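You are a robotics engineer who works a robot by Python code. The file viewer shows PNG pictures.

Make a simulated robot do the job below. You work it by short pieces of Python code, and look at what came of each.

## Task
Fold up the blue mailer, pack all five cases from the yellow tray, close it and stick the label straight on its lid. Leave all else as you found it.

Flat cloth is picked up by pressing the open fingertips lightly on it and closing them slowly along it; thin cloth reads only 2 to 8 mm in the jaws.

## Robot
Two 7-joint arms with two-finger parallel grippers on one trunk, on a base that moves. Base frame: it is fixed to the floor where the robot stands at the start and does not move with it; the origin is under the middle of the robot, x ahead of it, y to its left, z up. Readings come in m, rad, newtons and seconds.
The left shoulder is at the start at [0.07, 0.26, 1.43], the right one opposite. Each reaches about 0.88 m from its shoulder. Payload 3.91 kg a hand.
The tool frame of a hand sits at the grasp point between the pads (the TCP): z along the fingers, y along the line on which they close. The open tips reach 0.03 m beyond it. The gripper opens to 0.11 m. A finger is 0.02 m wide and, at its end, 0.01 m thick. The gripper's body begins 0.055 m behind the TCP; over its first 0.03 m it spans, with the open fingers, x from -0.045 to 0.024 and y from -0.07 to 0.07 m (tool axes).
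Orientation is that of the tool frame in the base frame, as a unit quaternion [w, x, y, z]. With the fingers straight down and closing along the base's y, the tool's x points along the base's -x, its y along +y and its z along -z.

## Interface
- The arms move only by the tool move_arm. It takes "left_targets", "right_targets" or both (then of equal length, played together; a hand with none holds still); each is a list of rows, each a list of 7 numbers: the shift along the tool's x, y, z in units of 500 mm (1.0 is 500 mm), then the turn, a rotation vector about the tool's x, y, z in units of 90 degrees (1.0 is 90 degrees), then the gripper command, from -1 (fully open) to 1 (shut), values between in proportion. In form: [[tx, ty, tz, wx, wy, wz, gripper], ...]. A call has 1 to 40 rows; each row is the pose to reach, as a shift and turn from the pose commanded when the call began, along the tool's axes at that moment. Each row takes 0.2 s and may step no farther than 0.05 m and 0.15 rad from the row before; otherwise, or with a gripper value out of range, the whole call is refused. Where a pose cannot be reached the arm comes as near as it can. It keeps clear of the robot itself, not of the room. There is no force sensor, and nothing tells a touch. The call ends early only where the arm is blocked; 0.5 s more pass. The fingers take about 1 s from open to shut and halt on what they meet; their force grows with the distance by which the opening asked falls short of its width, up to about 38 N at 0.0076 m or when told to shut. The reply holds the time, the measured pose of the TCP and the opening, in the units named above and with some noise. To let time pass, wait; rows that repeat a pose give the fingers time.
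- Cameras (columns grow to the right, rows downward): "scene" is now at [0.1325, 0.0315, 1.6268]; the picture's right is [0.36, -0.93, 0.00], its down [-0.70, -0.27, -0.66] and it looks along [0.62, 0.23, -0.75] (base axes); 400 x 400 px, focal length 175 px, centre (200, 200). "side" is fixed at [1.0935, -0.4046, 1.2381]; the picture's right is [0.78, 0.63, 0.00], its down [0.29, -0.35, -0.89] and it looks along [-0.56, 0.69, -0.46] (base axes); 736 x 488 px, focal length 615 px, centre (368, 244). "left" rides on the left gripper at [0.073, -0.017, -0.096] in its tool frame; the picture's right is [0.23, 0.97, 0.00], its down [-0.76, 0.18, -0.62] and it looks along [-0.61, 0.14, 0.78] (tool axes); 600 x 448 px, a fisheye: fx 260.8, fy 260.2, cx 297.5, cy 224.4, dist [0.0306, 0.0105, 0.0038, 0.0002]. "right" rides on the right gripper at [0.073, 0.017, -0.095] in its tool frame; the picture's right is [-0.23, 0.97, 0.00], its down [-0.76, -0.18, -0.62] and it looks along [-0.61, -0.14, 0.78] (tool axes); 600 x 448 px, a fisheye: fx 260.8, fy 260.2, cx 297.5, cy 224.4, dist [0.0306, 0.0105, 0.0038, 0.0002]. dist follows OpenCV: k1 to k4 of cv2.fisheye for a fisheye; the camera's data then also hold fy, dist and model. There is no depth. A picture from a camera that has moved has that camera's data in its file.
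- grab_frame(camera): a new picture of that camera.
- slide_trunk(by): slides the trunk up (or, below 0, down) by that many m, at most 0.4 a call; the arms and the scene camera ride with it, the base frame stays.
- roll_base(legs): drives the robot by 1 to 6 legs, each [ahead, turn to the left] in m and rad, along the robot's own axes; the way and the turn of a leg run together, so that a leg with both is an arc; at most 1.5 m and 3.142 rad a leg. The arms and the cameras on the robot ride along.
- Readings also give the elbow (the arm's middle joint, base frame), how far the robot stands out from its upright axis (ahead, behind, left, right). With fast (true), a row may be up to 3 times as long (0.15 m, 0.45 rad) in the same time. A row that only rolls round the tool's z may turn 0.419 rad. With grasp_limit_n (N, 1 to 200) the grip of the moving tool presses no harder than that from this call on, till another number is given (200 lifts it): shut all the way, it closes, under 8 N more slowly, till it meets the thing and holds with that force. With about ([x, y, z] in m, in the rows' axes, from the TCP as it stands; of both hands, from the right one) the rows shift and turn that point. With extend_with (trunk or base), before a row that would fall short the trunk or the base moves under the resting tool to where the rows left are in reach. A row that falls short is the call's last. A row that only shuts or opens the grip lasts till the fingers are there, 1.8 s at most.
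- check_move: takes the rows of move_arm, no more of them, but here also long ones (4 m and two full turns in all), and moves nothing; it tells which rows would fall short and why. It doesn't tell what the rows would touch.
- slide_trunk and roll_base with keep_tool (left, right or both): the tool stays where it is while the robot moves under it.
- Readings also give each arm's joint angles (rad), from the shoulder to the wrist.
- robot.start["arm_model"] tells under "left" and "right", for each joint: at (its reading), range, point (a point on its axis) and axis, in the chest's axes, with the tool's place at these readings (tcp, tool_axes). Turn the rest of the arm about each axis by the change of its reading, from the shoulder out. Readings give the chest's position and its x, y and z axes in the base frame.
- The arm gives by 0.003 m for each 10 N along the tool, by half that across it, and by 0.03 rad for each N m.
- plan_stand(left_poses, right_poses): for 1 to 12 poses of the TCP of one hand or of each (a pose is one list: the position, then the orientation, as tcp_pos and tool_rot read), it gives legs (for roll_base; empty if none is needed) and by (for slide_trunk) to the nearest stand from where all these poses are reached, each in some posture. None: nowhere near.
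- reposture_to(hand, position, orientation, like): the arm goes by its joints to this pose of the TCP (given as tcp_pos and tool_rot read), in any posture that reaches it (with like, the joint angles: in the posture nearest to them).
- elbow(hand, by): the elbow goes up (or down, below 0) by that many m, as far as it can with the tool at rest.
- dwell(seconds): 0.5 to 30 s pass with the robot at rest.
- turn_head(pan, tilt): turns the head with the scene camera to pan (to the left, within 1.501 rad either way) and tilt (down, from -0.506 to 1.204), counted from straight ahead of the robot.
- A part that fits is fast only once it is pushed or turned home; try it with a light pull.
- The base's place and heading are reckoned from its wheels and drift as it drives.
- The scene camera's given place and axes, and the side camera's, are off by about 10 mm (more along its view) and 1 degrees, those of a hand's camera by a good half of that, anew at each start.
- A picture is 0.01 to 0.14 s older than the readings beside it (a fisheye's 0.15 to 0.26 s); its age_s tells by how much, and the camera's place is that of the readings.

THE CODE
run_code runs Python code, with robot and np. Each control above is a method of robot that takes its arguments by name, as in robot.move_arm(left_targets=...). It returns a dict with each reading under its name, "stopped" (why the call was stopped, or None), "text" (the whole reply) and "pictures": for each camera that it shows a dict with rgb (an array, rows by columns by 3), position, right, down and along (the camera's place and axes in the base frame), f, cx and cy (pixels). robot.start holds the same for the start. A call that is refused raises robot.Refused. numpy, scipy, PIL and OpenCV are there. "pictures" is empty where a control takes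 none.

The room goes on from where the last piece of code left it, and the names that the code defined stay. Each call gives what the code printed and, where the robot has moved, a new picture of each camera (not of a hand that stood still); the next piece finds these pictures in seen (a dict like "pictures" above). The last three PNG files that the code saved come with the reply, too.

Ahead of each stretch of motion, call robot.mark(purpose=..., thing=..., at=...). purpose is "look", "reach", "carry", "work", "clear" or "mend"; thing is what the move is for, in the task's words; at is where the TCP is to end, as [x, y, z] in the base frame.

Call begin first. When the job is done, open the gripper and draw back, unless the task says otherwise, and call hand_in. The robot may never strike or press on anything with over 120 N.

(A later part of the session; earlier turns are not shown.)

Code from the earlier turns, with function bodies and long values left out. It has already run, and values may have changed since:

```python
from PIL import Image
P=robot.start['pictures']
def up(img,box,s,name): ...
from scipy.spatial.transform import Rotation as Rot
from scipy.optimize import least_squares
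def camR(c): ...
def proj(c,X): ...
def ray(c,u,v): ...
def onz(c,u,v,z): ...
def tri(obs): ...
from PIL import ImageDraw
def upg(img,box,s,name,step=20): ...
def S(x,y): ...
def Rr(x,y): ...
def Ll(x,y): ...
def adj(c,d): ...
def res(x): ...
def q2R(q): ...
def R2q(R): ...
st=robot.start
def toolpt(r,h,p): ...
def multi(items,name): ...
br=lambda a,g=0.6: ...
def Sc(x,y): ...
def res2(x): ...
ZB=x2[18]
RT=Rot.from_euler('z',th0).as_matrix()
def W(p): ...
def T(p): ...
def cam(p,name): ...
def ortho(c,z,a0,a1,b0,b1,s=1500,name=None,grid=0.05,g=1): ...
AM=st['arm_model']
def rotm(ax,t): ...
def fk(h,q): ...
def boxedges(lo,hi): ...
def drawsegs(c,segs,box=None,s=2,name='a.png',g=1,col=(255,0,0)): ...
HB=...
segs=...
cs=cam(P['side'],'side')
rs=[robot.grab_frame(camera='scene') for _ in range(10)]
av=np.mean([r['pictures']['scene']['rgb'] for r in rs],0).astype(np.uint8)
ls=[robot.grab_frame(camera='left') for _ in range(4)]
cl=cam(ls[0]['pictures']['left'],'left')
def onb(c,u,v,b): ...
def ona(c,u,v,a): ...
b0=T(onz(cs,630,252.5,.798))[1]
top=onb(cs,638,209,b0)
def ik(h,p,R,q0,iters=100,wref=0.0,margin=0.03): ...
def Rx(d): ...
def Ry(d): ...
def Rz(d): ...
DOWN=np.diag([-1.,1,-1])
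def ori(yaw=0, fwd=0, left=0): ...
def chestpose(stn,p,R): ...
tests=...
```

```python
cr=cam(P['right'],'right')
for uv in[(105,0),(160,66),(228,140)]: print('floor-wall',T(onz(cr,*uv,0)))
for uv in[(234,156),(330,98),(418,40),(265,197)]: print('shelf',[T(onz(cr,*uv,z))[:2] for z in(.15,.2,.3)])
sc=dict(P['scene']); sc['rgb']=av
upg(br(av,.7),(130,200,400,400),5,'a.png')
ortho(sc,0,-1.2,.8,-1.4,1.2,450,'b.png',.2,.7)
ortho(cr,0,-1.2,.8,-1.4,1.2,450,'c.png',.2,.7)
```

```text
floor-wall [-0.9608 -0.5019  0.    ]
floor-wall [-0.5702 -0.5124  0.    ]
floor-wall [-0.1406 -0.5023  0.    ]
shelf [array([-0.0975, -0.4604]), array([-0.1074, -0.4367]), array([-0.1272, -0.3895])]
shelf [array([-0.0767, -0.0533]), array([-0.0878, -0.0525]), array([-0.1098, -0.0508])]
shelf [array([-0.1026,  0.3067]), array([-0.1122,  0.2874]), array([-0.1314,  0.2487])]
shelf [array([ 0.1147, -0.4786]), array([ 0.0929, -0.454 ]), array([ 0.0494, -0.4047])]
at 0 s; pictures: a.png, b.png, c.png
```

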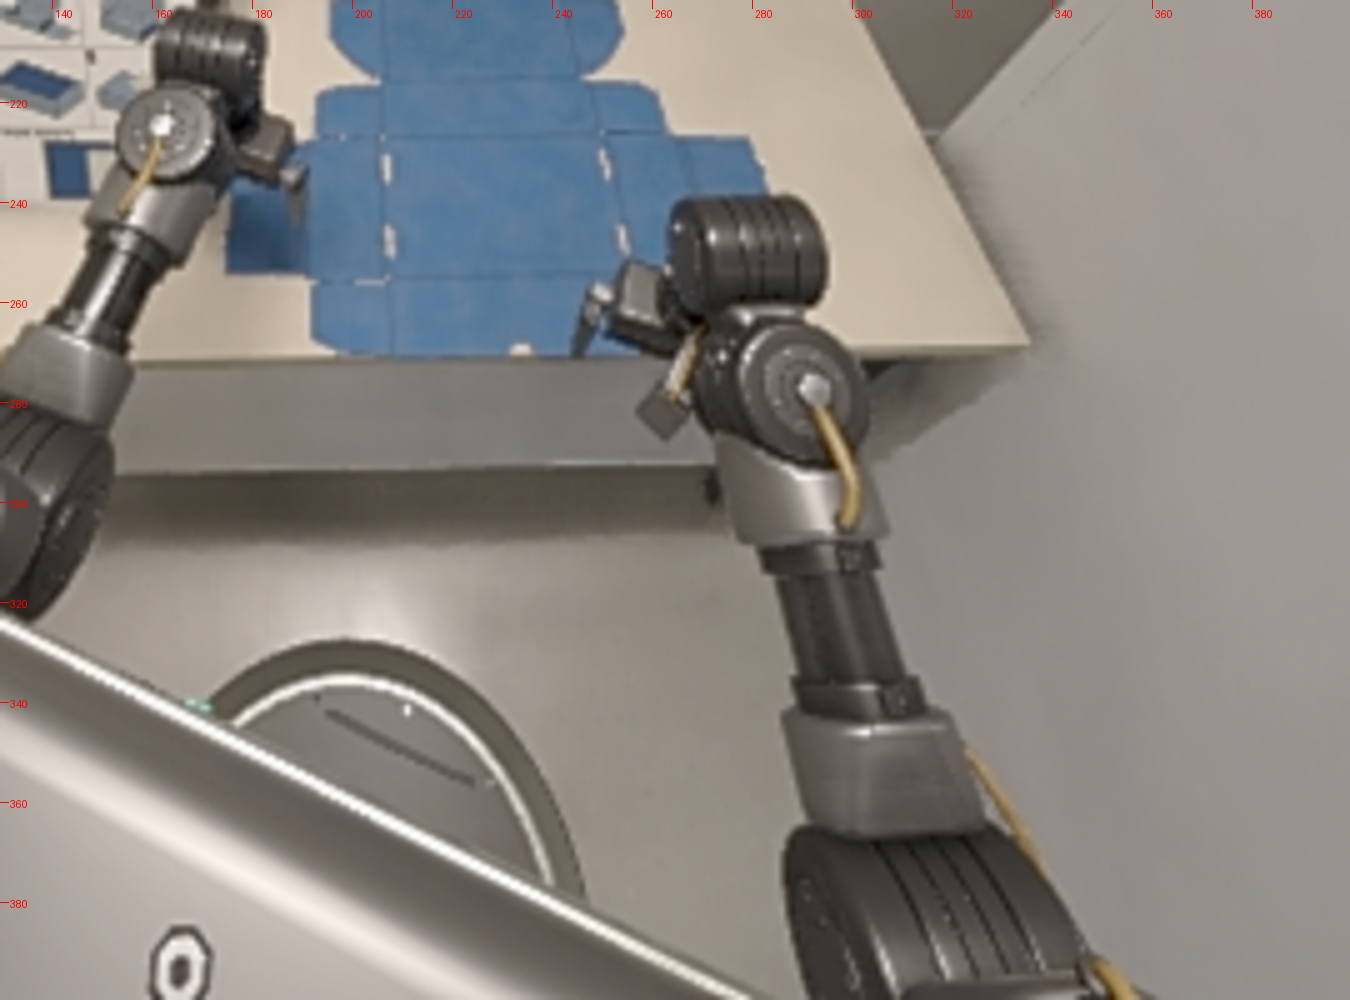

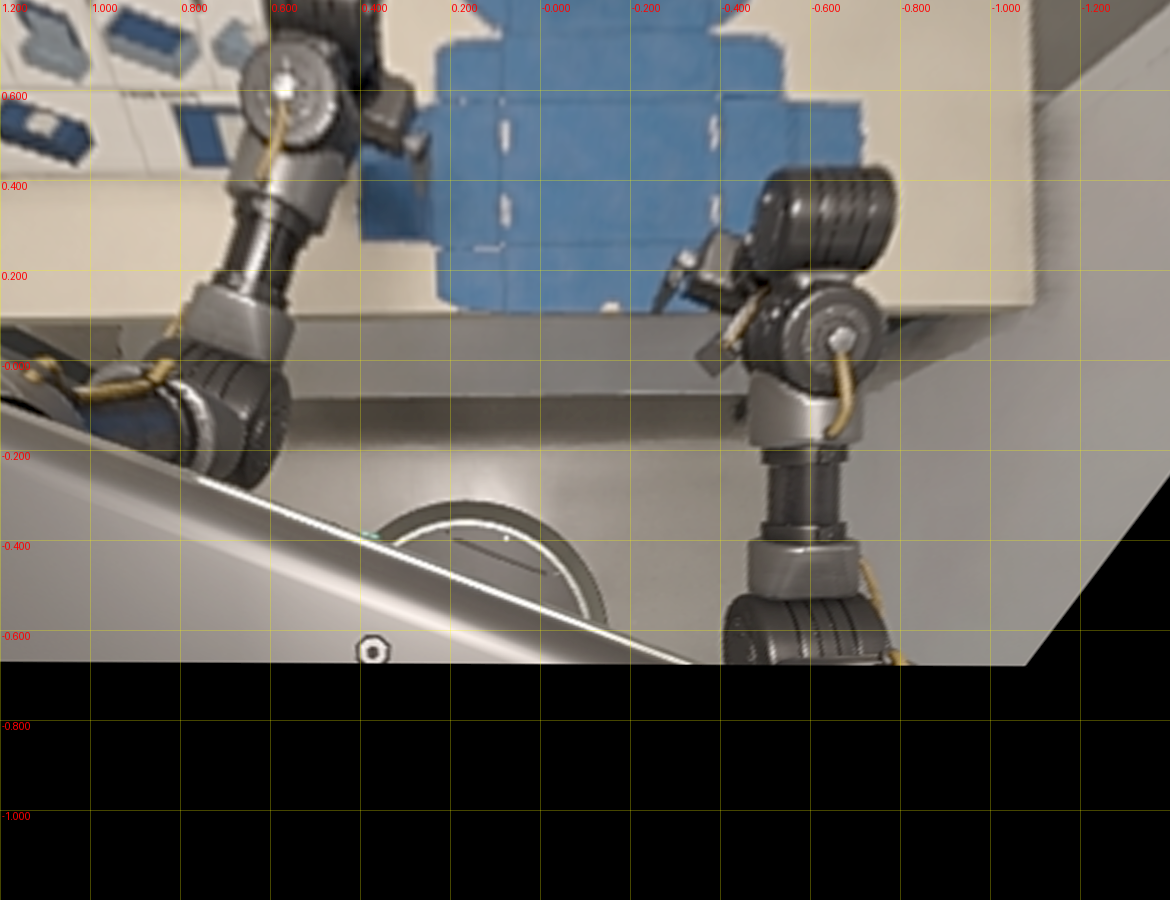

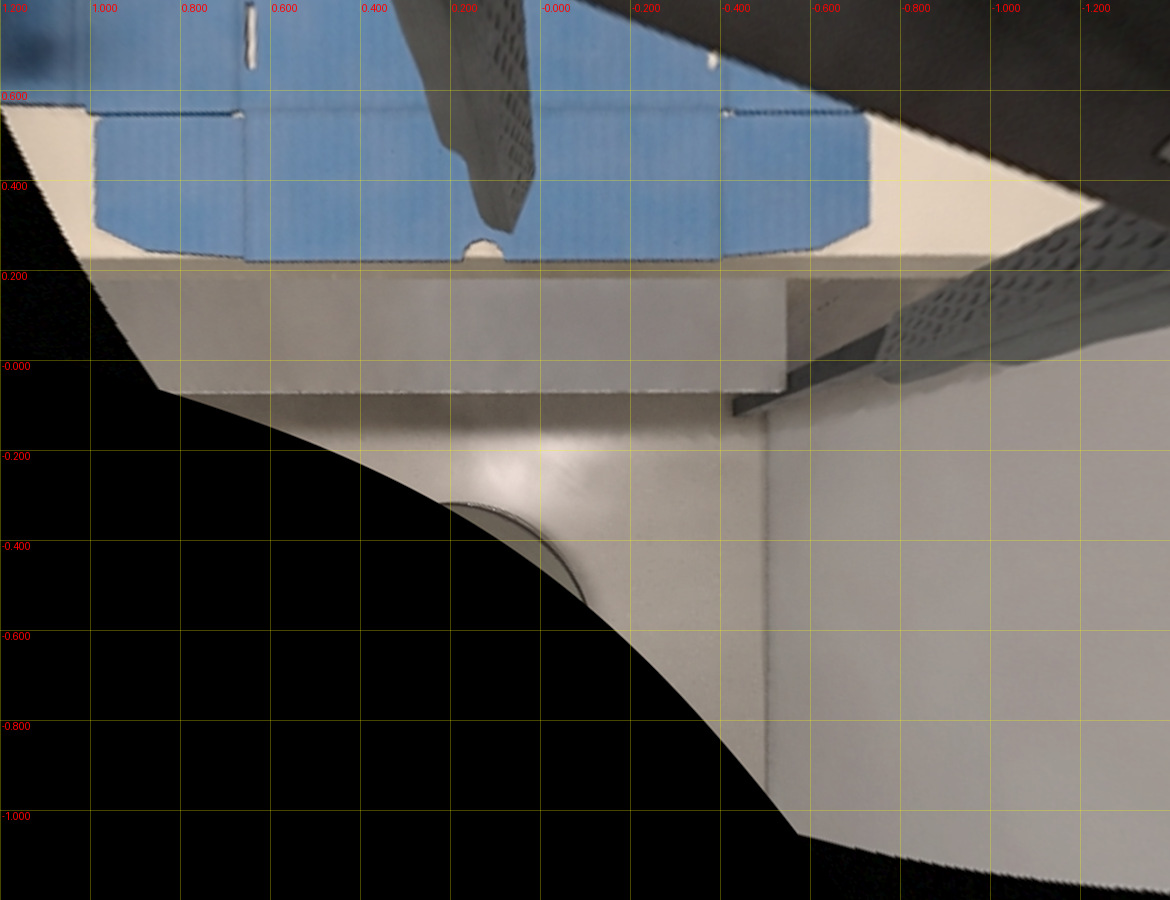

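```python
ZT=0.7985
def frame(z,y):
    z=np.array(z,float);z/=np.linalg.norm(z);y=np.array(y,float);y-=z*(y@z);y/=np.linalg.norm(y);return np.array([np.cross(y,z),y,z]).T
def at(pt,R,off): return np.array(pt,float)-R@np.array(off,float),R
def forkR(th,tau):
    # right hand, fork on the right back ear, wall angle th
    t=np.radians(min(th,90));ta=np.radians(tau)
    ph=np.arctan(np.cos(t)/np.tan(ta)); n=Ry(-min(th,90))@np.array([0,np.sin(ph),np.cos(ph)])
    R=frame([0,np.sin(ta),-np.cos(ta)],n)
    if th>90: R=Ry(-(th-90))@R
    return R,ph
def paths(dx):
    o=np.array([dx,0,ZT]);r=[]
    r.append(('ear0',)+at(o+[.125,-.2,0],ori(0,0,4),[0,-.055,.03]))
    r.append(('ear25',)+at(o+[.125,-.195,.03],ori(0,0,25),[0,-.055,.03]))
    for th in(0,30,60,90,120):
        R,ph=forkR(th,48); p=o+[.0815,0,.003]+Ry(-th)@np.array([.045,-.1225-.035*np.cos(ph),.035*np.sin(ph)])
        r.append(('fork%d'%th,)+at(p,R,[0,0,.03]))
    r.append(('fw0',)+at(o+[-.14,-.06,-.015],ori(0,45,0),[0,0,.03]))
    r.append(('fw1',)+at(o+[-.05,-.07,.06],ori(0,15,0),[0,0,.03]))
    r.append(('earb',)+at(o+[.10,-.18,.04],ori(0,0,25),[0,0,.03]))
    r.append(('hook',)+at(o+[-.06,-.19,-.02],ori(0,55,0),[0,0,.03]))
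    r.append(('top',)+at(o+[-.02,-.13,.14],ori(0,25,0),[0,0,.03]))
    r.append(('pinch',)+at(o+[0,-.12,.02],ori(0,0,0),[0,0,.03]))
    l=[('hold',)+at(o+[.01,.06,.003],ori(0,42,0),[0,0,.03]),('holdv',)+at(o+[.01,.06,.003],ori(0,0,0),[0,0,.03]),('earb',)+at(o+[.10,.18,.04],ori(0,0,-25),[0,0,.03]),('hook',)+at(o+[-.06,.19,-.02],ori(0,55,0),[0,0,.03]),('top',)+at(o+[-.02,.13,.14],ori(0,25,0),[0,0,.03])]
    return {'right':r,'left':l}
for stn in [(-.50,.14,0,1.43),(-.50,.05,0,1.43),(-.46,.14,0,1.43),(-.46,.05,0,1.43)]:
    print(stn)
    for h,L in paths(-.10).items():
        q=np.array(st[h+'_joint angles'])
        for k,p,R in L:
            q,e=ik(h,*chestpose(stn,p,R),q); el=Rz(stn[2])@fk(h,q)[2][3]+[stn[0],stn[1],stn[3]]
            print('  ',h,k,'%.3f'%e,np.round(q,2),np.round(el,2))
```

```text
(-0.5, 0.14, 0, 1.43)
   right ear0 0.000 [ 0.33  0.01  0.17  1.14 -0.2  -1.48  0.03] [-0.28 -0.13  1.08]
   right ear25 0.000 [ 0.46 -0.13  0.75  1.19 -0.3  -1.73 -0.3 ] [-0.24 -0.09  1.1 ]
   right fork0 0.000 [ 0.64  0.07  1.12  0.58 -0.29 -1.65 -0.55] [-0.2  -0.17  1.14]
   right fork30 0.000 [ 0.61  0.    1.23  0.78 -0.54 -1.8  -0.77] [-0.21 -0.15  1.13]
   right fork60 0.000 [ 0.6  -0.01  1.36  0.81 -0.82 -1.87 -1.09] [-0.21 -0.15  1.12]
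   right fork90 0.000 [ 0.6   0.06  1.43  0.69 -1.12 -1.87 -1.49] [-0.21 -0.17  1.12]
   right fork120 0.000 [ 0.64 -0.03  2.03  0.91 -1.41 -1.98 -1.99] [-0.22 -0.14  1.12]
   right fw0 0.081 [ 0.35 -0.37  2.54  1.19 -1.44 -1.13 -1.31] [-0.33  0.    1.08]
   right fw1 0.121 [ 0.88 -0.37  2.54  1.97 -1.44 -1.78 -0.97] [-0.17  0.    1.18]
   right earb 0.000 [ 0.47 -0.07  0.94  1.12 -0.76 -1.73 -0.03] [-0.24 -0.12  1.1 ]
   right hook 0.000 [-0.2  -0.37  1.11  1.47 -0.92 -0.32 -0.49] [-0.49 -0.01  1.07]
   right top 0.000 [-0.18 -0.37  0.55  2.22 -0.78 -1.5   0.13] [-0.47  0.    1.07]
   right pinch 0.000 [-0.   -0.04  0.18  1.63 -0.61 -1.64  0.43] [-0.4  -0.11  1.05]
   left hold 0.000 [-0.05 -0.37 -0.84  1.05  0.88 -0.44  0.04] [-0.43  0.24  1.09]
   left holdv 0.000 [ 0.27 -0.37 -0.72  0.97  0.52 -1.39  0.27] [-0.32  0.24  1.1 ]
   left earb 0.000 [ 0.28 -0.37  0.25  1.24 -0.21 -1.5   0.07] [-0.3   0.27  1.1 ]
   left hook 0.000 [-0.48 -0.37 -0.18  1.37  0.23  0.08 -0.33] [-0.57  0.26  1.11]
   left top 0.026 [-0.14 -0.37 -0.78  1.79  1.44 -0.93 -0.87] [-0.46  0.24  1.09]
(-0.5, 0.05, 0, 1.43)
   right ear0 0.000 [ 0.33 -0.07 -0.02  1.14 -0.13 -1.47  0.16] [-0.28 -0.18  1.08]
   right ear25 0.000 [ 0.4  -0.25  0.59  1.26 -0.26 -1.68 -0.19] [-0.26 -0.13  1.1 ]
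   right fork0 0.000 [ 0.59 -0.15  1.09  0.81 -0.32 -1.66 -0.46] [-0.21 -0.18  1.12]
   right fork30 0.000 [ 0.57 -0.2   1.19  0.96 -0.55 -1.78 -0.71] [-0.22 -0.16  1.12]
   right fork60 0.000 [ 0.57 -0.22  1.32  1.01 -0.81 -1.85 -1.05] [-0.22 -0.16  1.12]
   right fork90 0.000 [ 0.59 -0.18  1.43  0.93 -1.12 -1.89 -1.47] [-0.22 -0.17  1.12]
   right fork120 0.000 [ 0.66 -0.25  2.03  1.11 -1.44 -1.91 -2.01] [-0.21 -0.14  1.13]
   right fw0 0.121 [ 0.09 -0.37  2.54  0.58 -1.44 -0.99 -1.67] [-0.42 -0.09  1.07]
   right fw1 0.184 [ 0.85 -0.37  2.54  1.84 -1.44 -1.87 -0.93] [-0.18 -0.09  1.17]
   right earb 0.000 [ 0.4  -0.21  0.8   1.22 -0.79 -1.7   0.13] [-0.26 -0.15  1.09]
   right hook 0.000 [-0.43 -0.37  0.54  1.55 -0.48 -0.14 -0.39] [-0.56 -0.09  1.09]
   right top 0.000 [-0.16  0.19 -0.27  2.19 -0.72 -1.57  1.05] [-0.46 -0.27  1.06]
   right pinch 0.000 [ 0.03 -0.05 -0.06  1.58 -0.75 -1.64  0.81] [-0.39 -0.19  1.05]
   left hold 0.000 [-0.22 -0.28 -0.56  1.38  0.69 -0.44 -0.19] [-0.48  0.19  1.07]
   left holdv 0.000 [ 0.18 -0.27 -0.64  1.18  0.91 -1.44 -0.22] [-0.34  0.19  1.08]
   left earb 0.000 [ 0.33 -0.34  0.31  1.28  0.56 -1.6  -0.75] [-0.28  0.19  1.1 ]
   left hook 0.000 [-0.51 -0.35  0.1   1.51 -0.07 -0.03 -0.36] [-0.58  0.18  1.1 ]
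   left top 0.018 [-0.21 -0.37 -0.54  2.01  1.44 -0.98 -1.17] [-0.48  0.16  1.09]
(-0.46, 0.14, 0, 1.43)
   right ear0 0.000 [ 0.22 -0.02  0.2   1.31 -0.19 -1.53  0.  ] [-0.28 -0.12  1.07]
   right ear25 0.000 [ 0.38 -0.19  0.77  1.36 -0.24 -1.79 -0.4 ] [-0.23 -0.07  1.09]
   right fork0 0.000 [ 0.56 -0.05  1.18  0.88 -0.25 -1.8  -0.65] [-0.18 -0.13  1.11]
   right fork30 0.000 [ 0.55 -0.1   1.29  1.03 -0.45 -1.92 -0.93] [-0.18 -0.11  1.11]
   right fork60 0.000 [ 0.53 -0.14  1.29  1.13 -0.37 -1.98 -1.52] [-0.19 -0.1   1.11]
   right fork90 0.002 [ 0.48 -0.14  1.16  1.17 -0.06 -1.98 -2.42] [-0.2 -0.1  1.1]
   right fork120 0.000 [ 0.57 -0.25  1.68  1.36 -0.24 -1.96 -2.97] [-0.19 -0.06  1.11]
   right fw0 0.079 [ 0.69 -0.37  2.54  1.8   0.51 -1.79 -2.97] [-0.18  0.    1.14]
   right fw1 0.068 [ 1.21 -0.37  2.54  1.97  0.71 -0.93 -2.97] [-0.06  0.    1.28]
   right earb 0.000 [ 1.23  0.04  2.36  1.19  1.17 -0.16 -2.96] [-0.04 -0.16  1.28]
   right hook 0.043 [ 0.73 -0.13  2.54  1.6   0.45 -1.78 -2.97] [-0.16 -0.09  1.13]
   right top 0.052 [ 1.32 -0.37  2.54  2.21  0.62 -1.21 -2.97] [-0.05  0.    1.32]
   right pinch 0.011 [ 1.28 -0.37  2.54  1.73  0.56 -0.41 -2.85] [-0.05  0.    1.3 ]
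   left hold 0.000 [-0.16 -0.37 -0.84  1.12  0.91 -0.38 -0.02] [-0.42  0.24  1.09]
   left holdv 0.000 [ 0.18 -0.37 -0.8   1.05  0.78 -1.39  0.08] [-0.31  0.24  1.09]
   left earb 0.000 [ 0.18 -0.37  0.28  1.36 -0.57 -1.53  0.36] [-0.3   0.27  1.09]
   left hook 0.000 [-0.57 -0.37 -0.18  1.39  0.2   0.14 -0.34] [-0.55  0.26  1.12]
   left top 0.025 [-0.27 -0.37 -0.82  1.88  1.44 -0.85 -0.9 ] [-0.46  0.24  1.09]
(-0.46, 0.05, 0, 1.43)
   right ear0 0.000 [ 0.21 -0.07 -0.02  1.31 -0.11 -1.52  0.15] [-0.28 -0.18  1.07]
   right ear25 0.000 [ 0.3  -0.3   0.59  1.42 -0.2  -1.73 -0.28] [-0.26 -0.11  1.09]
   right fork0 0.000 [ 0.51 -0.24  1.12  1.04 -0.24 -1.77 -0.59] [-0.19 -0.15  1.11]
   right fork30 0.000 [ 0.51 -0.3   1.22  1.17 -0.43 -1.87 -0.88] [-0.2  -0.13  1.11]
   right fork60 0.000 [ 0.53 -0.32  1.35  1.23 -0.65 -1.94 -1.27] [-0.2  -0.12  1.12]
   right fork90 0.000 [ 0.55 -0.32  1.46  1.23 -0.81 -1.98 -1.84] [-0.19 -0.12  1.12]
   right fork120 0.000 [ 0.68 -0.36  2.04  1.39 -0.99 -1.94 -2.5 ] [-0.17 -0.1   1.14]
   right fw0 0.105 [-0.2  -0.37  1.85  0.06 -1.33 -0.08 -1.95] [-0.47 -0.1   1.08]
   right fw1 0.254 [ 0.1  -0.37  1.8   0.06 -0.9   0.33 -2.05] [-0.36 -0.1   1.07]
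   right earb 0.069 [ 0.93  0.18  2.11  0.06  1.3  -0.1  -2.09] [-0.1 -0.3  1.2]
   right hook 0.044 [ 0.39 -0.37  2.54  1.14 -1.44 -1.   -1.34] [-0.28 -0.09  1.09]
   right top 0.141 [ 1.03 -0.37  2.54  2.13 -1.44 -1.92 -0.98] [-0.09 -0.09  1.22]
   right pinch 0.183 [ 0.84 -0.37  2.54  1.91 -1.44 -1.87 -0.89] [-0.14 -0.09  1.17]
   left hold 0.000 [-0.32 -0.28 -0.57  1.44  0.69 -0.39 -0.23] [-0.48  0.19  1.08]
   left holdv 0.000 [ 0.11 -0.21 -0.77  1.3   0.98 -1.49 -0.19] [-0.33  0.21  1.07]
   left earb 0.000 [ 0.22 -0.34  0.24  1.42  0.68 -1.66 -0.83] [-0.28  0.19  1.09]
   left hook 0.000 [-0.6  -0.27 -0.03  1.53  0.03  0.03 -0.27] [-0.57  0.21  1.11]
   left top 0.015 [-0.32 -0.37 -0.59  2.1   1.44 -0.92 -1.19] [-0.48  0.16  1.09]
at 0 s; pictures: none, as the robot has not moved
```

```python
from scipy.interpolate import PchipInterpolator
from scipy.spatial.transform import Slerp
def Tpose(r,h): return T(r[h+'_tcp_pos']),RT.T@q2R(r[h+'_tool_rot'])
CMD={h:[*Tpose(st,h),0.11] for h in('left','right')}
for h in CMD: CMD[h][0]=(CMD[h][0]+T(AM[h]['tcp']+st['chest position']))/2
LAST=[st]; LOG=[]
def ang(A,B): return np.linalg.norm(Rot.from_matrix(A.T@B).as_rotvec())
def seg(start,ways,v=0.04,w=0.12,n=None,ease=True):
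    """smooth path through ways [(p,R,width)], from start; v,w: largest step per row"""
    K=[start]+[tuple(k) for k in ways]
    d=[max(np.linalg.norm(K[i+1][0]-K[i][0])/v,ang(K[i][1],K[i+1][1])/w,abs(K[i+1][2]-K[i][2])/0.025,1e-3) for i in range(len(K)-1)]
    s=np.r_[0,np.cumsum(d)]
    Q=Rot.from_matrix([k[1] for k in K]).as_quat()
    for i in range(1,len(Q)):
        if Q[i]@Q[i-1]<0:Q[i]*=-1
    f=PchipInterpolator(s,np.c_[[k[0] for k in K],Q,[k[2] for k in K]])
    u=np.linspace(0,s[-1],400);Y=f(u);Rs=Rot.from_quat(Y[:,3:7])
    ds=np.maximum.reduce([np.linalg.norm(np.diff(Y[:,:3],axis=0),axis=1)/v,(Rs[:-1].inv()*Rs[1:]).magnitude()/w,np.abs(np.diff(Y[:,7]))/0.025,np.full(399,1e-6)])
    S_=np.r_[0,np.cumsum(ds)]
    m=n or int(np.ceil(S_[-1]+(1 if ease and S_[-1]>2 else 0)))
    m=max(m,1); st_=np.ones(m)
    if ease and m>2: st_[0]=.55; st_[-1]=.45
    t=np.cumsum(st_)/st_.sum()*S_[-1]
    Y=f(np.interp(t,S_,u))
    return [(y[:3],Rot.from_quat(y[3:7]).as_matrix(),float(y[7])) for y in Y]
def cur(h): return tuple(CMD[h])
def rows(h,L):
    p0,R0,_=CMD[h]
    return [[*map(float,R0.T@(p-p0)/0.5),*map(float,Rot.from_matrix(R0.T@R).as_rotvec()/(np.pi/2)),float(np.clip(1-2*w/0.11,-1,1))] for p,R,w in L]
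def pad(left,right):
    if left and right:
        n=max(len(left),len(right)); left=left+[left[-1]]*(n-len(left)); right=right+[right[-1]]*(n-len(right))
    return left,right
def chk(left=None,right=None):
    left,right=pad(left,right);kw={}
    if left: kw['left_targets']=rows('left',left)
    if right: kw['right_targets']=rows('right',right)
    r=robot.check_move(**kw); print('check:',r['text']); return r
def rep(r):
    print('t',r['t'],'stopped',r['stopped'],'chest z',r['chest position'][2])
    for h in CMD:
        p,R=Tpose(r,h); print(' ',h,p,'off mm',np.round((p-CMD[h][0])*1000,1),'deg',np.round(np.degrees(Rot.from_matrix(R@CMD[h][1].T).as_rotvec()),1),'w',r[h+'_gripper_width'],'q',np.round(r[h+'_joint angles'],2),'el',np.round(T(r[h+'_elbow']),2))
def go(left=None,right=None,quiet=False,**kw):
    left,right=pad(left,right)
    if left: kw['left_targets']=rows('left',left)
    if right: kw['right_targets']=rows('right',right)
    r=robot.move_arm(**kw); LAST[0]=r
    for h,L in(('left',left),('right',right)):
        if L: CMD[h]=list(L[-1])
    LOG.append((r,{h:list(CMD[h]) for h in CMD}))
    if not quiet or r['stopped']: rep(r)
    if r['stopped']: print(r['text']); raise RuntimeError('stopped')
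    return r
def mark(purpose,thing,p): robot.mark(purpose=purpose,thing=thing,at=[float(x) for x in W(p)])
def kp(pt,R,off,w): return (np.array(pt,float)-R@np.array(off,float),R,w)
def pic(n): return cam(robot.grab_frame(camera=n)['pictures'][n],n)
# ---- box model
BOX=dict(a=0,b=0,yaw=0,z=ZB,F=0,B=0,lid=0,tuck=0,wL=0,wR=0,eFL=0,eFR=0,eBL=0,eBR=0,sL=0,sR=0,iL=0,iR=0)
def H(R=np.eye(3),t=(0,0,0)): M=np.eye(4);M[:3,:3]=R;M[:3,3]=t;return M
def boxframes(B):
    f={}; f['floor']=H(Rz(B['yaw']),(B['a'],B['b'],B['z']))
    f['F']=f['floor']@H(Ry(B['F']),(-.0815,0,0)); f['B']=f['floor']@H(Ry(-B['B']),(.0815,0,0))
    f['lid']=f['B']@H(Ry(-B['lid']),(.0785,0,0)); f['tuck']=f['lid']@H(Ry(-B['tuck']),(.158,0,0))
    for s,n in((1,'L'),(-1,'R')):
        f['w'+n]=f['lid']@H(Rx(s*B['w'+n]),(0,s*.114,0))
        f['eF'+n]=f['F']@H(Rx(s*B['eF'+n]),(0,s*.1225,0)); f['eB'+n]=f['B']@H(Rx(s*B['eB'+n]),(0,s*.1225,0))
        f['s'+n]=f['floor']@H(Rx(s*B['s'+n]),(0,s*.1255,0)); f['t'+n]=f['s'+n]@H(Rx(s*B['i'+n]/2),(0,s*.0785,0)); f['i'+n]=f['t'+n]@H(Rx(s*B['i'+n]/2),(0,s*.0065,0))
    return f
rect=lambda a0,a1,b0,b1:[(a0,b0),(a1,b0),(a1,b1),(a0,b1)]
EAR=[(.003,0),(.003,.074),(.007,.0775),(.060,.0775),(.073,.053),(.0765,0)]
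WING=[(.002,0),(.008,.02),(.02,.036),(.045,.056),(.07,.069),(.128,.069),(.151,0)]
POLY={'floor':rect(-.0815,.0815,-.1255,.1255),'F':rect(-.0775,0,-.1235,.1235),'B':rect(0,.0785,-.1235,.1235),'lid':rect(0,.158,-.114,.114),'tuck':[(0,-.11),(.05,-.11),(.065,-.104),(.071,-.089),(.071,.089),(.065,.104),(.05,.11),(0,.11)]}
for s,n in((1,'L'),(-1,'R')):
    POLY['w'+n]=[(a,s*b) for a,b in WING];POLY['eF'+n]=[(-a,s*b) for a,b in EAR];POLY['eB'+n]=[(a,s*b) for a,b in EAR]
    POLY['s'+n]=rect(-.083,.083,0,s*.0785);POLY['i'+n]=[(-.0785,0),(.0785,0),(.075,s*.076),(-.075,s*.076)]
def bp(B,part,a,b,z=0): return (boxframes(B)[part]@[a,b,z,1])[:3]
def boxsegs(B,parts=None):
    f=boxframes(B);o=[]
    for k,pl in POLY.items():
        if parts and k not in parts: continue
        V=[W((f[k]@[a,b,0,1])[:3]) for a,b in pl]; o+=[(V[i-1],V[i]) for i in range(len(V))]
    return o
drawsegs(cs,boxsegs(BOX),(90,190,660,488),2.5,'a.png')
Rh=ori(0,42,0); hold=lambda a,b,z,R=Rh,w=.07: kp([a,b,z],R,[.01,0,.03],w)
pr=seg(cur('right'),[hold(-.02,-.075,.85,ori(0,38,0)),hold(.015,-.06,ZB+.004)])
pl=seg(cur('left'),[kp([.025,.17,.85],ori(0,0,-4),[0,.055,.03],.11)],n=len(pr))
print(cur('left')[0],cur('right')[0],len(pr))
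r=chk(pl,pr); print(r.keys())
```

```text
[-0.0368  0.2653  0.9117] [-0.2139 -0.0807  0.9385] 10
check: every row is in reach
dict_keys(['stopped', 'text', 'every row is in reach', 'pictures'])
at 0 s; pictures: scene, side, a.png
```

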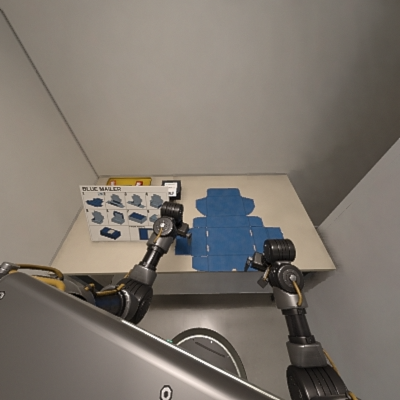

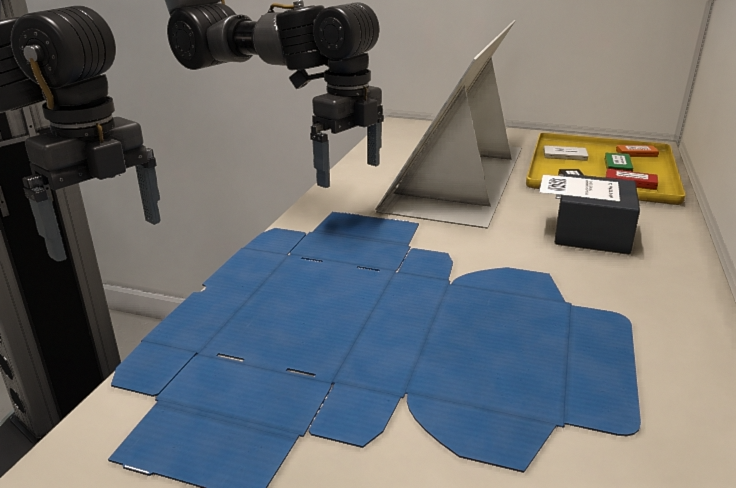

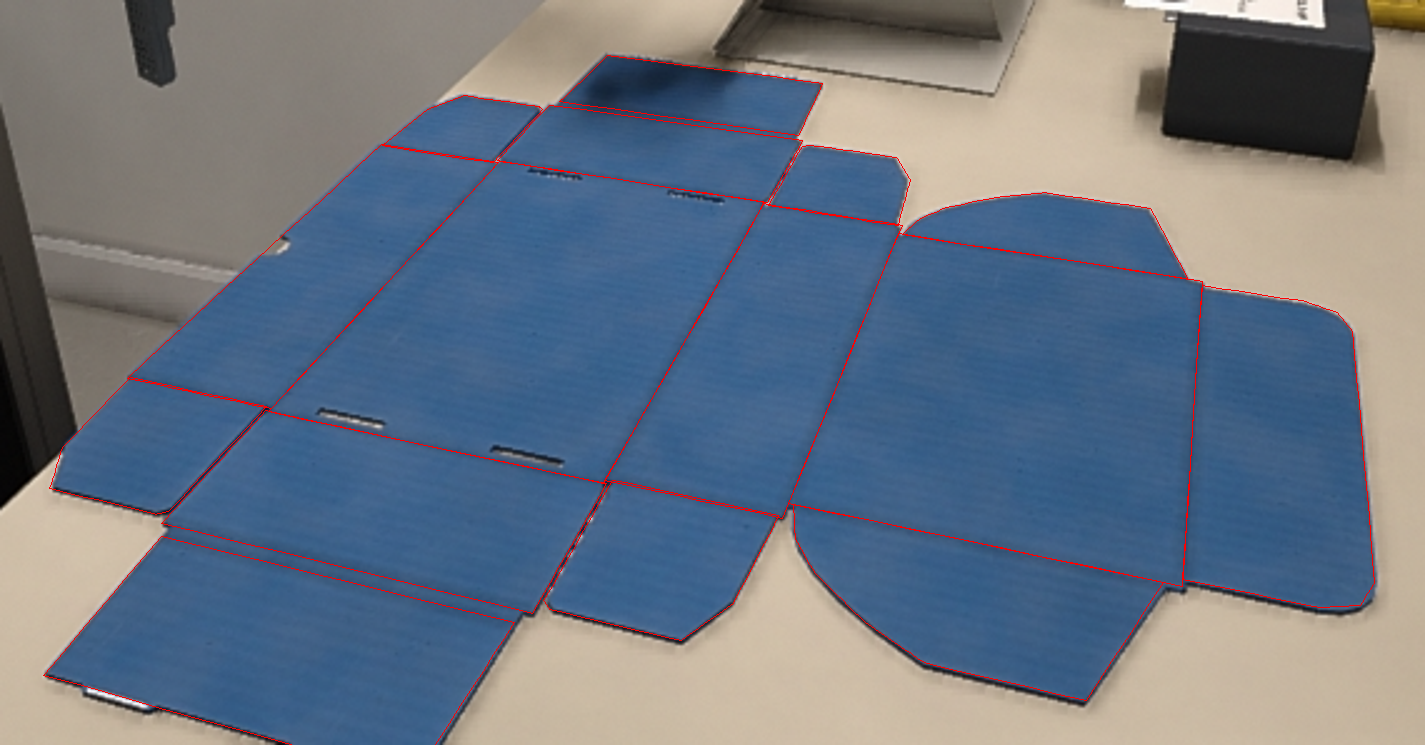

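```python
mark('reach','blue mailer',pr[-1][0])
go(pl,pr)
go(right=seg(cur('right'),[hold(.015,-.06,ZB-.0025)],n=2))
```

```text
t 2.9 stopped None chest z 1.4307
  left [0.0245 0.1196 0.8838] off mm [-0.5  2.3  0. ] deg [ 0.   0.  -0.1] w 0.1099 q [ 0.54 -0.14 -0.06  0.97  0.25 -1.48  0.24] el [-0.25  0.26  1.12]
  right [ 0.0024 -0.0607  0.834 ] off mm [ 0.  -0.7 -0.2] deg [0.2 0.1 0. ] w 0.0701 q [ 0.53 -0.18 -0.56  0.62  0.03 -0.45  0.23] el [-0.4  -0.09  1.13]
t 3.7 stopped None chest z 1.4306
  left [0.0232 0.1178 0.8847] off mm [-1.8  0.6  0.9] deg [ 0.  -0.1 -0.1] w 0.1099 q [ 0.54 -0.14 -0.06  0.96  0.25 -1.48  0.24] el [-0.25  0.26  1.12]
  right [ 0.0033 -0.0606  0.8304] off mm [ 0.9 -0.6  2.7] deg [-0.  -0.3 -0. ] w 0.0701 q [ 0.55 -0.19 -0.56  0.56  0.04 -0.41  0.23] el [-0.39 -0.09  1.13]
at 4 s; pictures: scene, right, left, side
```

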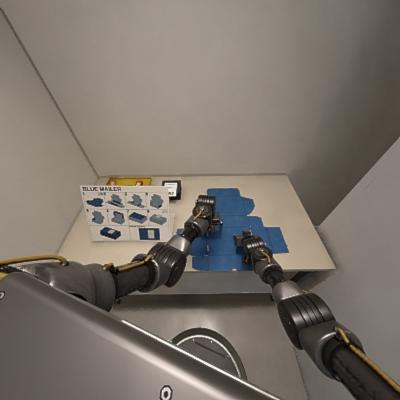

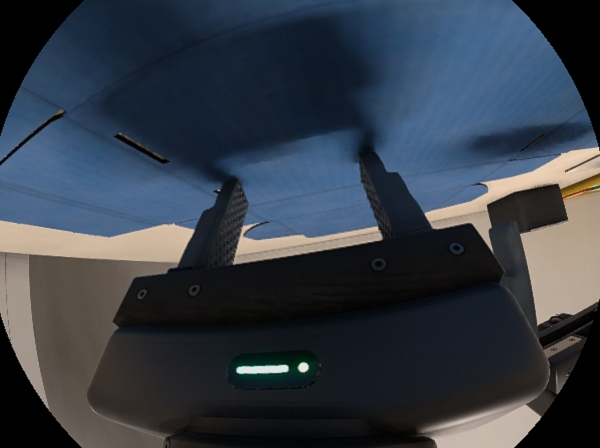

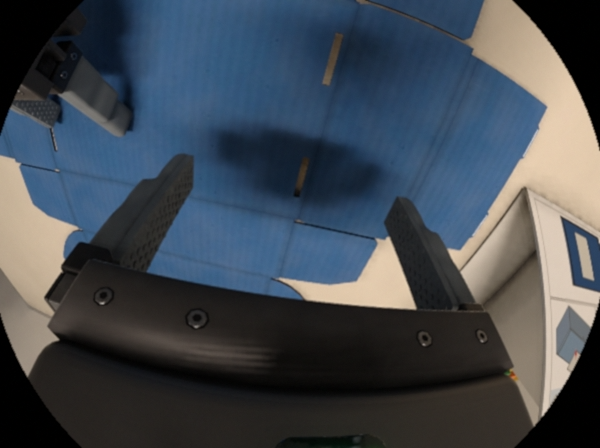

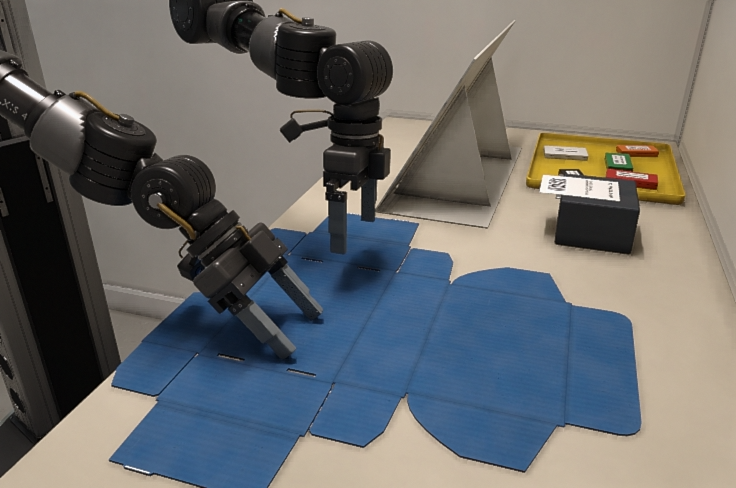

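```python
def fkT(r,h):
    t,R,_,_=fk(h,r[h+'_joint angles']); A=np.array(r['chest axes']).T
    return T(A@t+r['chest position']),RT.T@A@R
for r,c in LOG:
    for h in CMD: print(h,np.round((fkT(r,h)[0]-c[h][0])*1000,1))
p=seg(cur('right'),[hold(-.085,-.10,ZB-.0025)],v=.018)
mark('carry','blue mailer',p[-1][0])
r=go(right=p)
for h in CMD: print(h,np.round((fkT(r,h)[0]-CMD[h][0])*1000,1))
BOX.update(a=-.10,b=-.04)
drawsegs(pic('side'),boxsegs(BOX),(0,170,570,488),2.5,'a.png')
drawsegs(pic('left'),boxsegs(BOX),None,2.2,'b.png')
```

```text
left [-0.7  0.   0.9]
right [-0.1 -0.4  0.9]
left [-2.5 -0.1  1.4]
right [-0.2 -1.4  4.5]
t 5.4 stopped None chest z 1.4292
  left [0.0246 0.118  0.8839] off mm [-0.4  0.8  0.1] deg [ 0.   0.  -0.1] w 0.1099 q [ 0.54 -0.14 -0.06  0.97  0.25 -1.48  0.24] el [-0.25  0.26  1.12]
  right [-0.0961 -0.1005  0.8315] off mm [ 1.5 -0.5  3.8] deg [-0.  -0.6  0.1] w 0.07 q [ 0.22  0.04 -0.54  1.18 -0.01 -0.62  0.22] el [-0.52 -0.13  1.07]
left [-0.6 -1.1 -0.1]
right [ 1.4 -0.5  3.3]
at 5 s; pictures: scene, right, side, a.png, b.png
```

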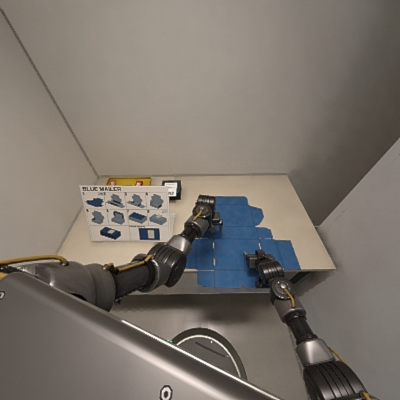

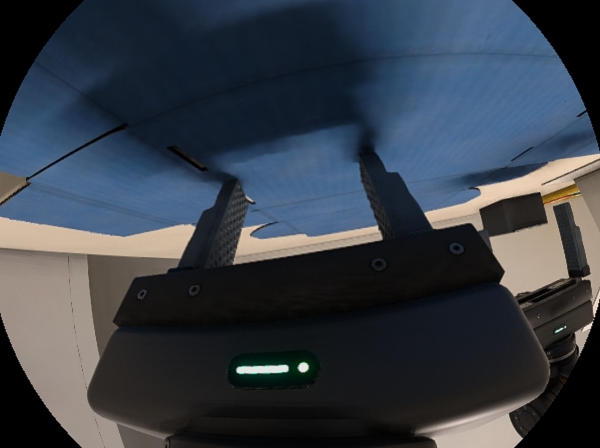

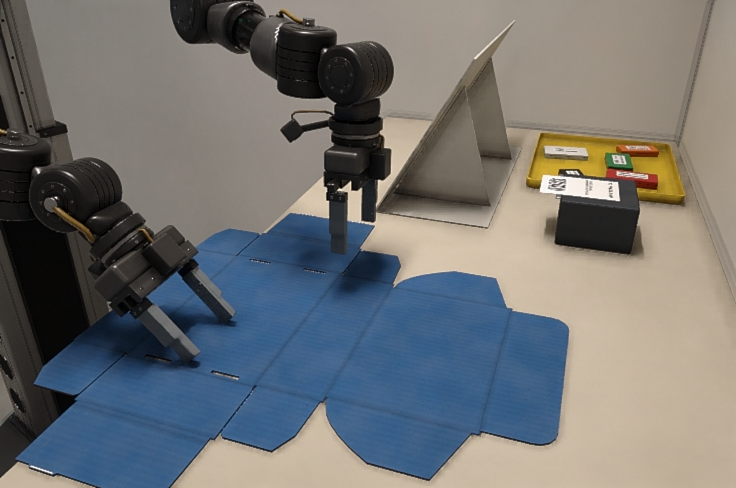

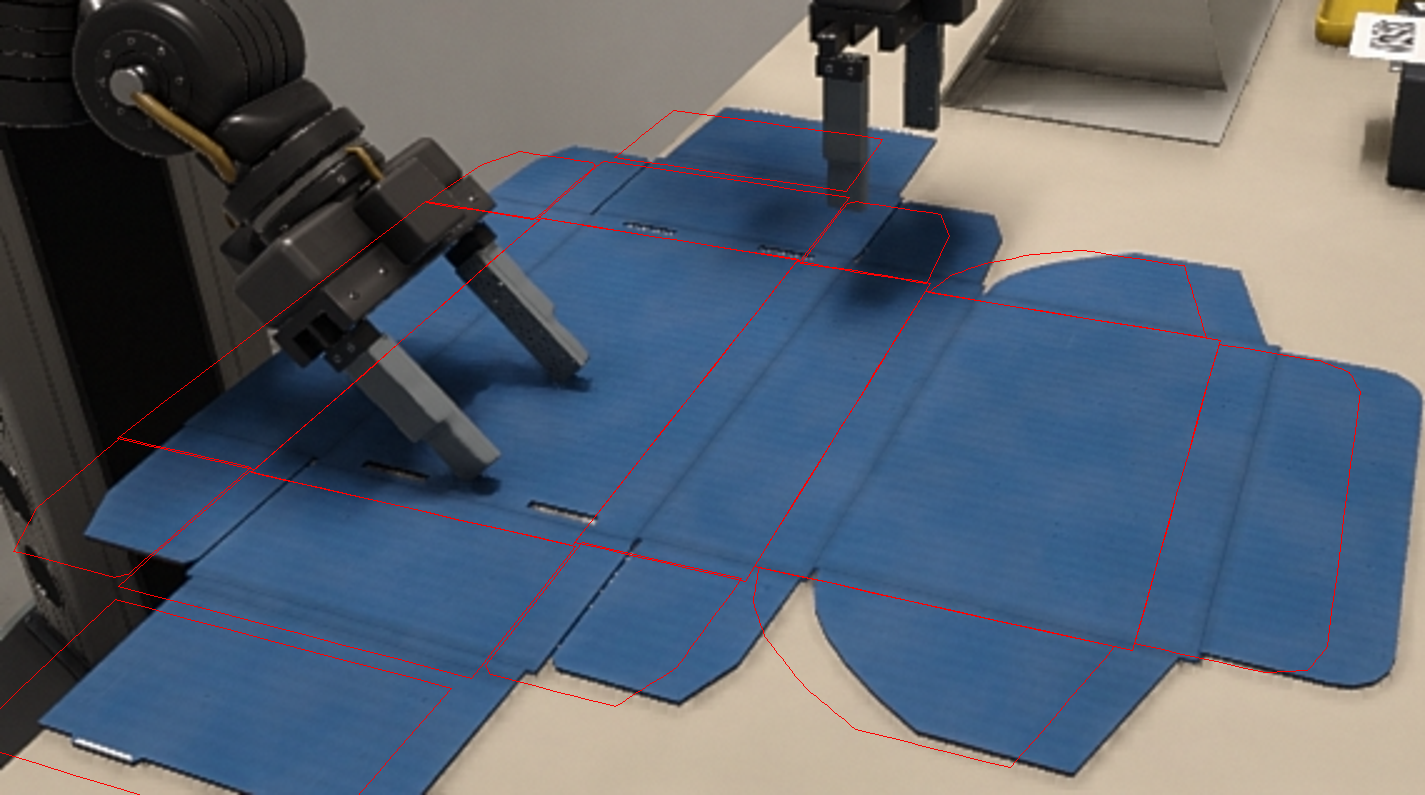

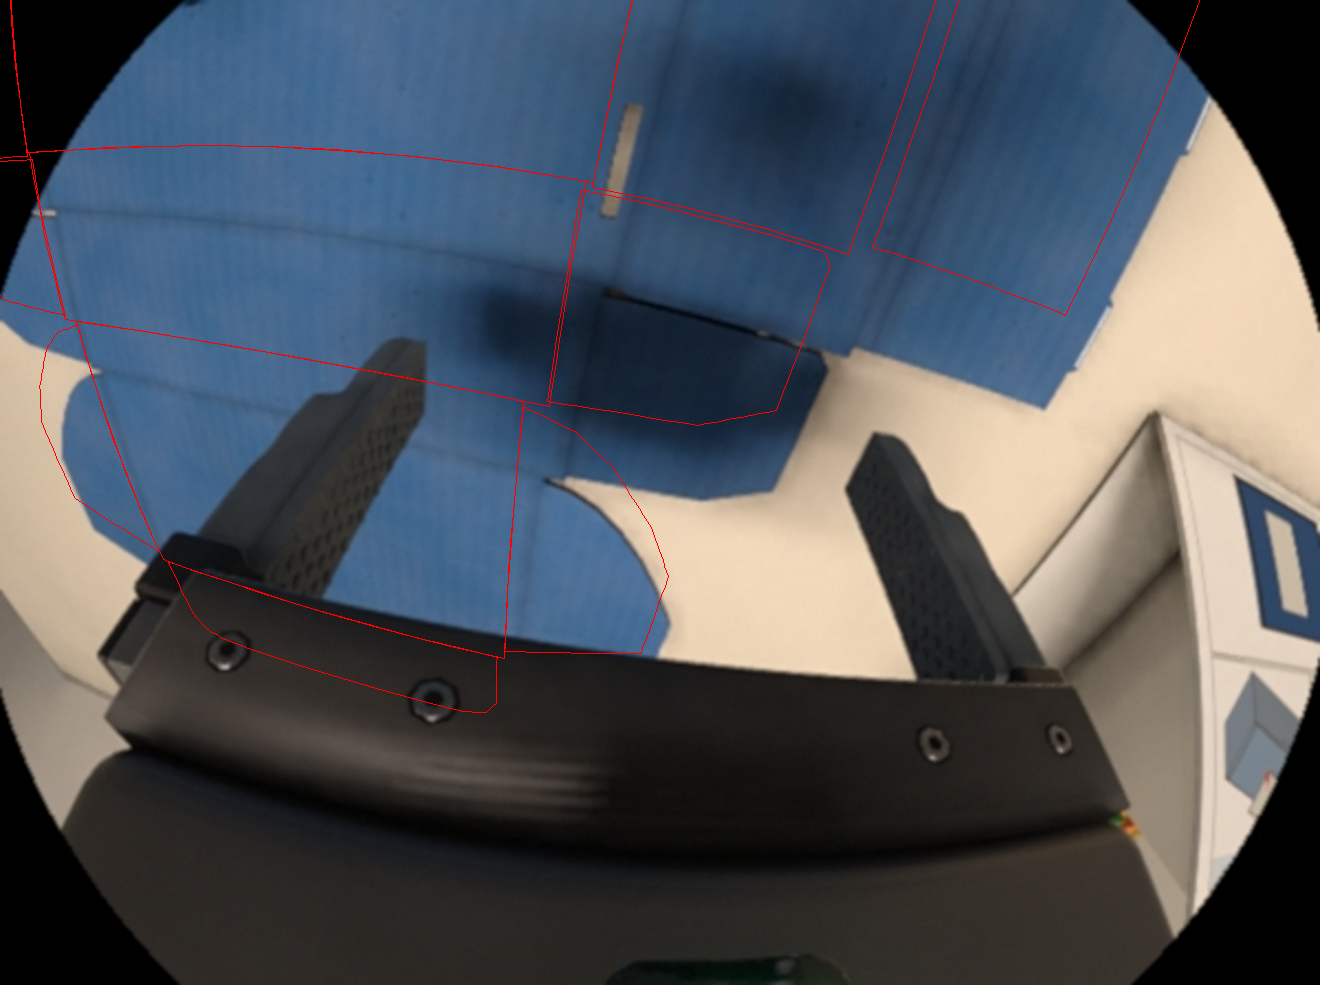

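```python
def fitbox(B,keys,obs_,prior={}):
    # obs_: (camera,part,a,b,u,v)
    def f(x):
        b=dict(B);b.update(zip(keys,x));r=[]
        for c,part,a,bb,u,v in obs_: r+=list(proj(c,W(bp(b,part,a,bb)))[0]-(u,v))
        for k,sd in prior.items(): r.append((b[k]-B[k])/sd)
        return r
    s=least_squares(f,[B[k] for k in keys],x_scale=[.001 if k in'abz' else 1 for k in keys])
    print({k:round(float(v),4) for k,v in zip(keys,s.x)},'res',np.round(s.fun,1)); b=dict(B);b.update(zip(keys,map(float,s.x)));return b
def Z(box,s): return lambda x,y:(x/s+box[0]-.5,y/s+box[1]-.5)
c1=pic('side');z=Z((0,170),2.5)
BOX=fitbox(BOX,['a','b','yaw'],[(c1,'eFR',-.06,-.0775,*z(86,533)),(c1,'iR',-.075,-.076,*z(39,720)),(c1,'eBR',.06,-.0775,*z(681,701)),(c1,'wR',.128,-.069,*z(1074,772)),(c1,'wR',.07,-.069,*z(920,733)),(c1,'wL',.128,.069,*z(1240,270)),(c1,'iL',.075,.076,*z(936,140)),(c1,'iL',-.075,.076,*z(725,107)),(c1,'eBL',.06,.0775,*z(995,213))])
r=LAST[0]
segs=boxsegs(BOX)
def handsegs(r,h,col=(0,255,0)):
    w=r[h+'_gripper_width']/2;o=[]
    for s in(1,-1):
        o+=[(toolpt(r,h,p),toolpt(r,h,q),col) for p,q in boxedges((-.01,s*w,.003),(.01,s*(w+.01),.03))]
    return o
drawsegs(c1,segs+handsegs(r,'right'),(140,280,280,390),9,'a.png',.7)
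c2=pic('left'); drawsegs(c2,segs,(150,30,520,300),3.6,'b.png',.8)
upg(br(c1['rgb'],.7),(140,280,280,390),9,'c.png')
```

```text
{'a': -0.0737, 'b': -0.0269, 'yaw': -1.4414} res [-0.5  1.3  0.3  1.3 -1.   0.1  0.  -0.7 -0.5 -1.9  0.7 -0.3  0.5 -0.6  1.2  0.4  0.4  0.6]
at 5 s; pictures: a.png, b.png, c.png
```

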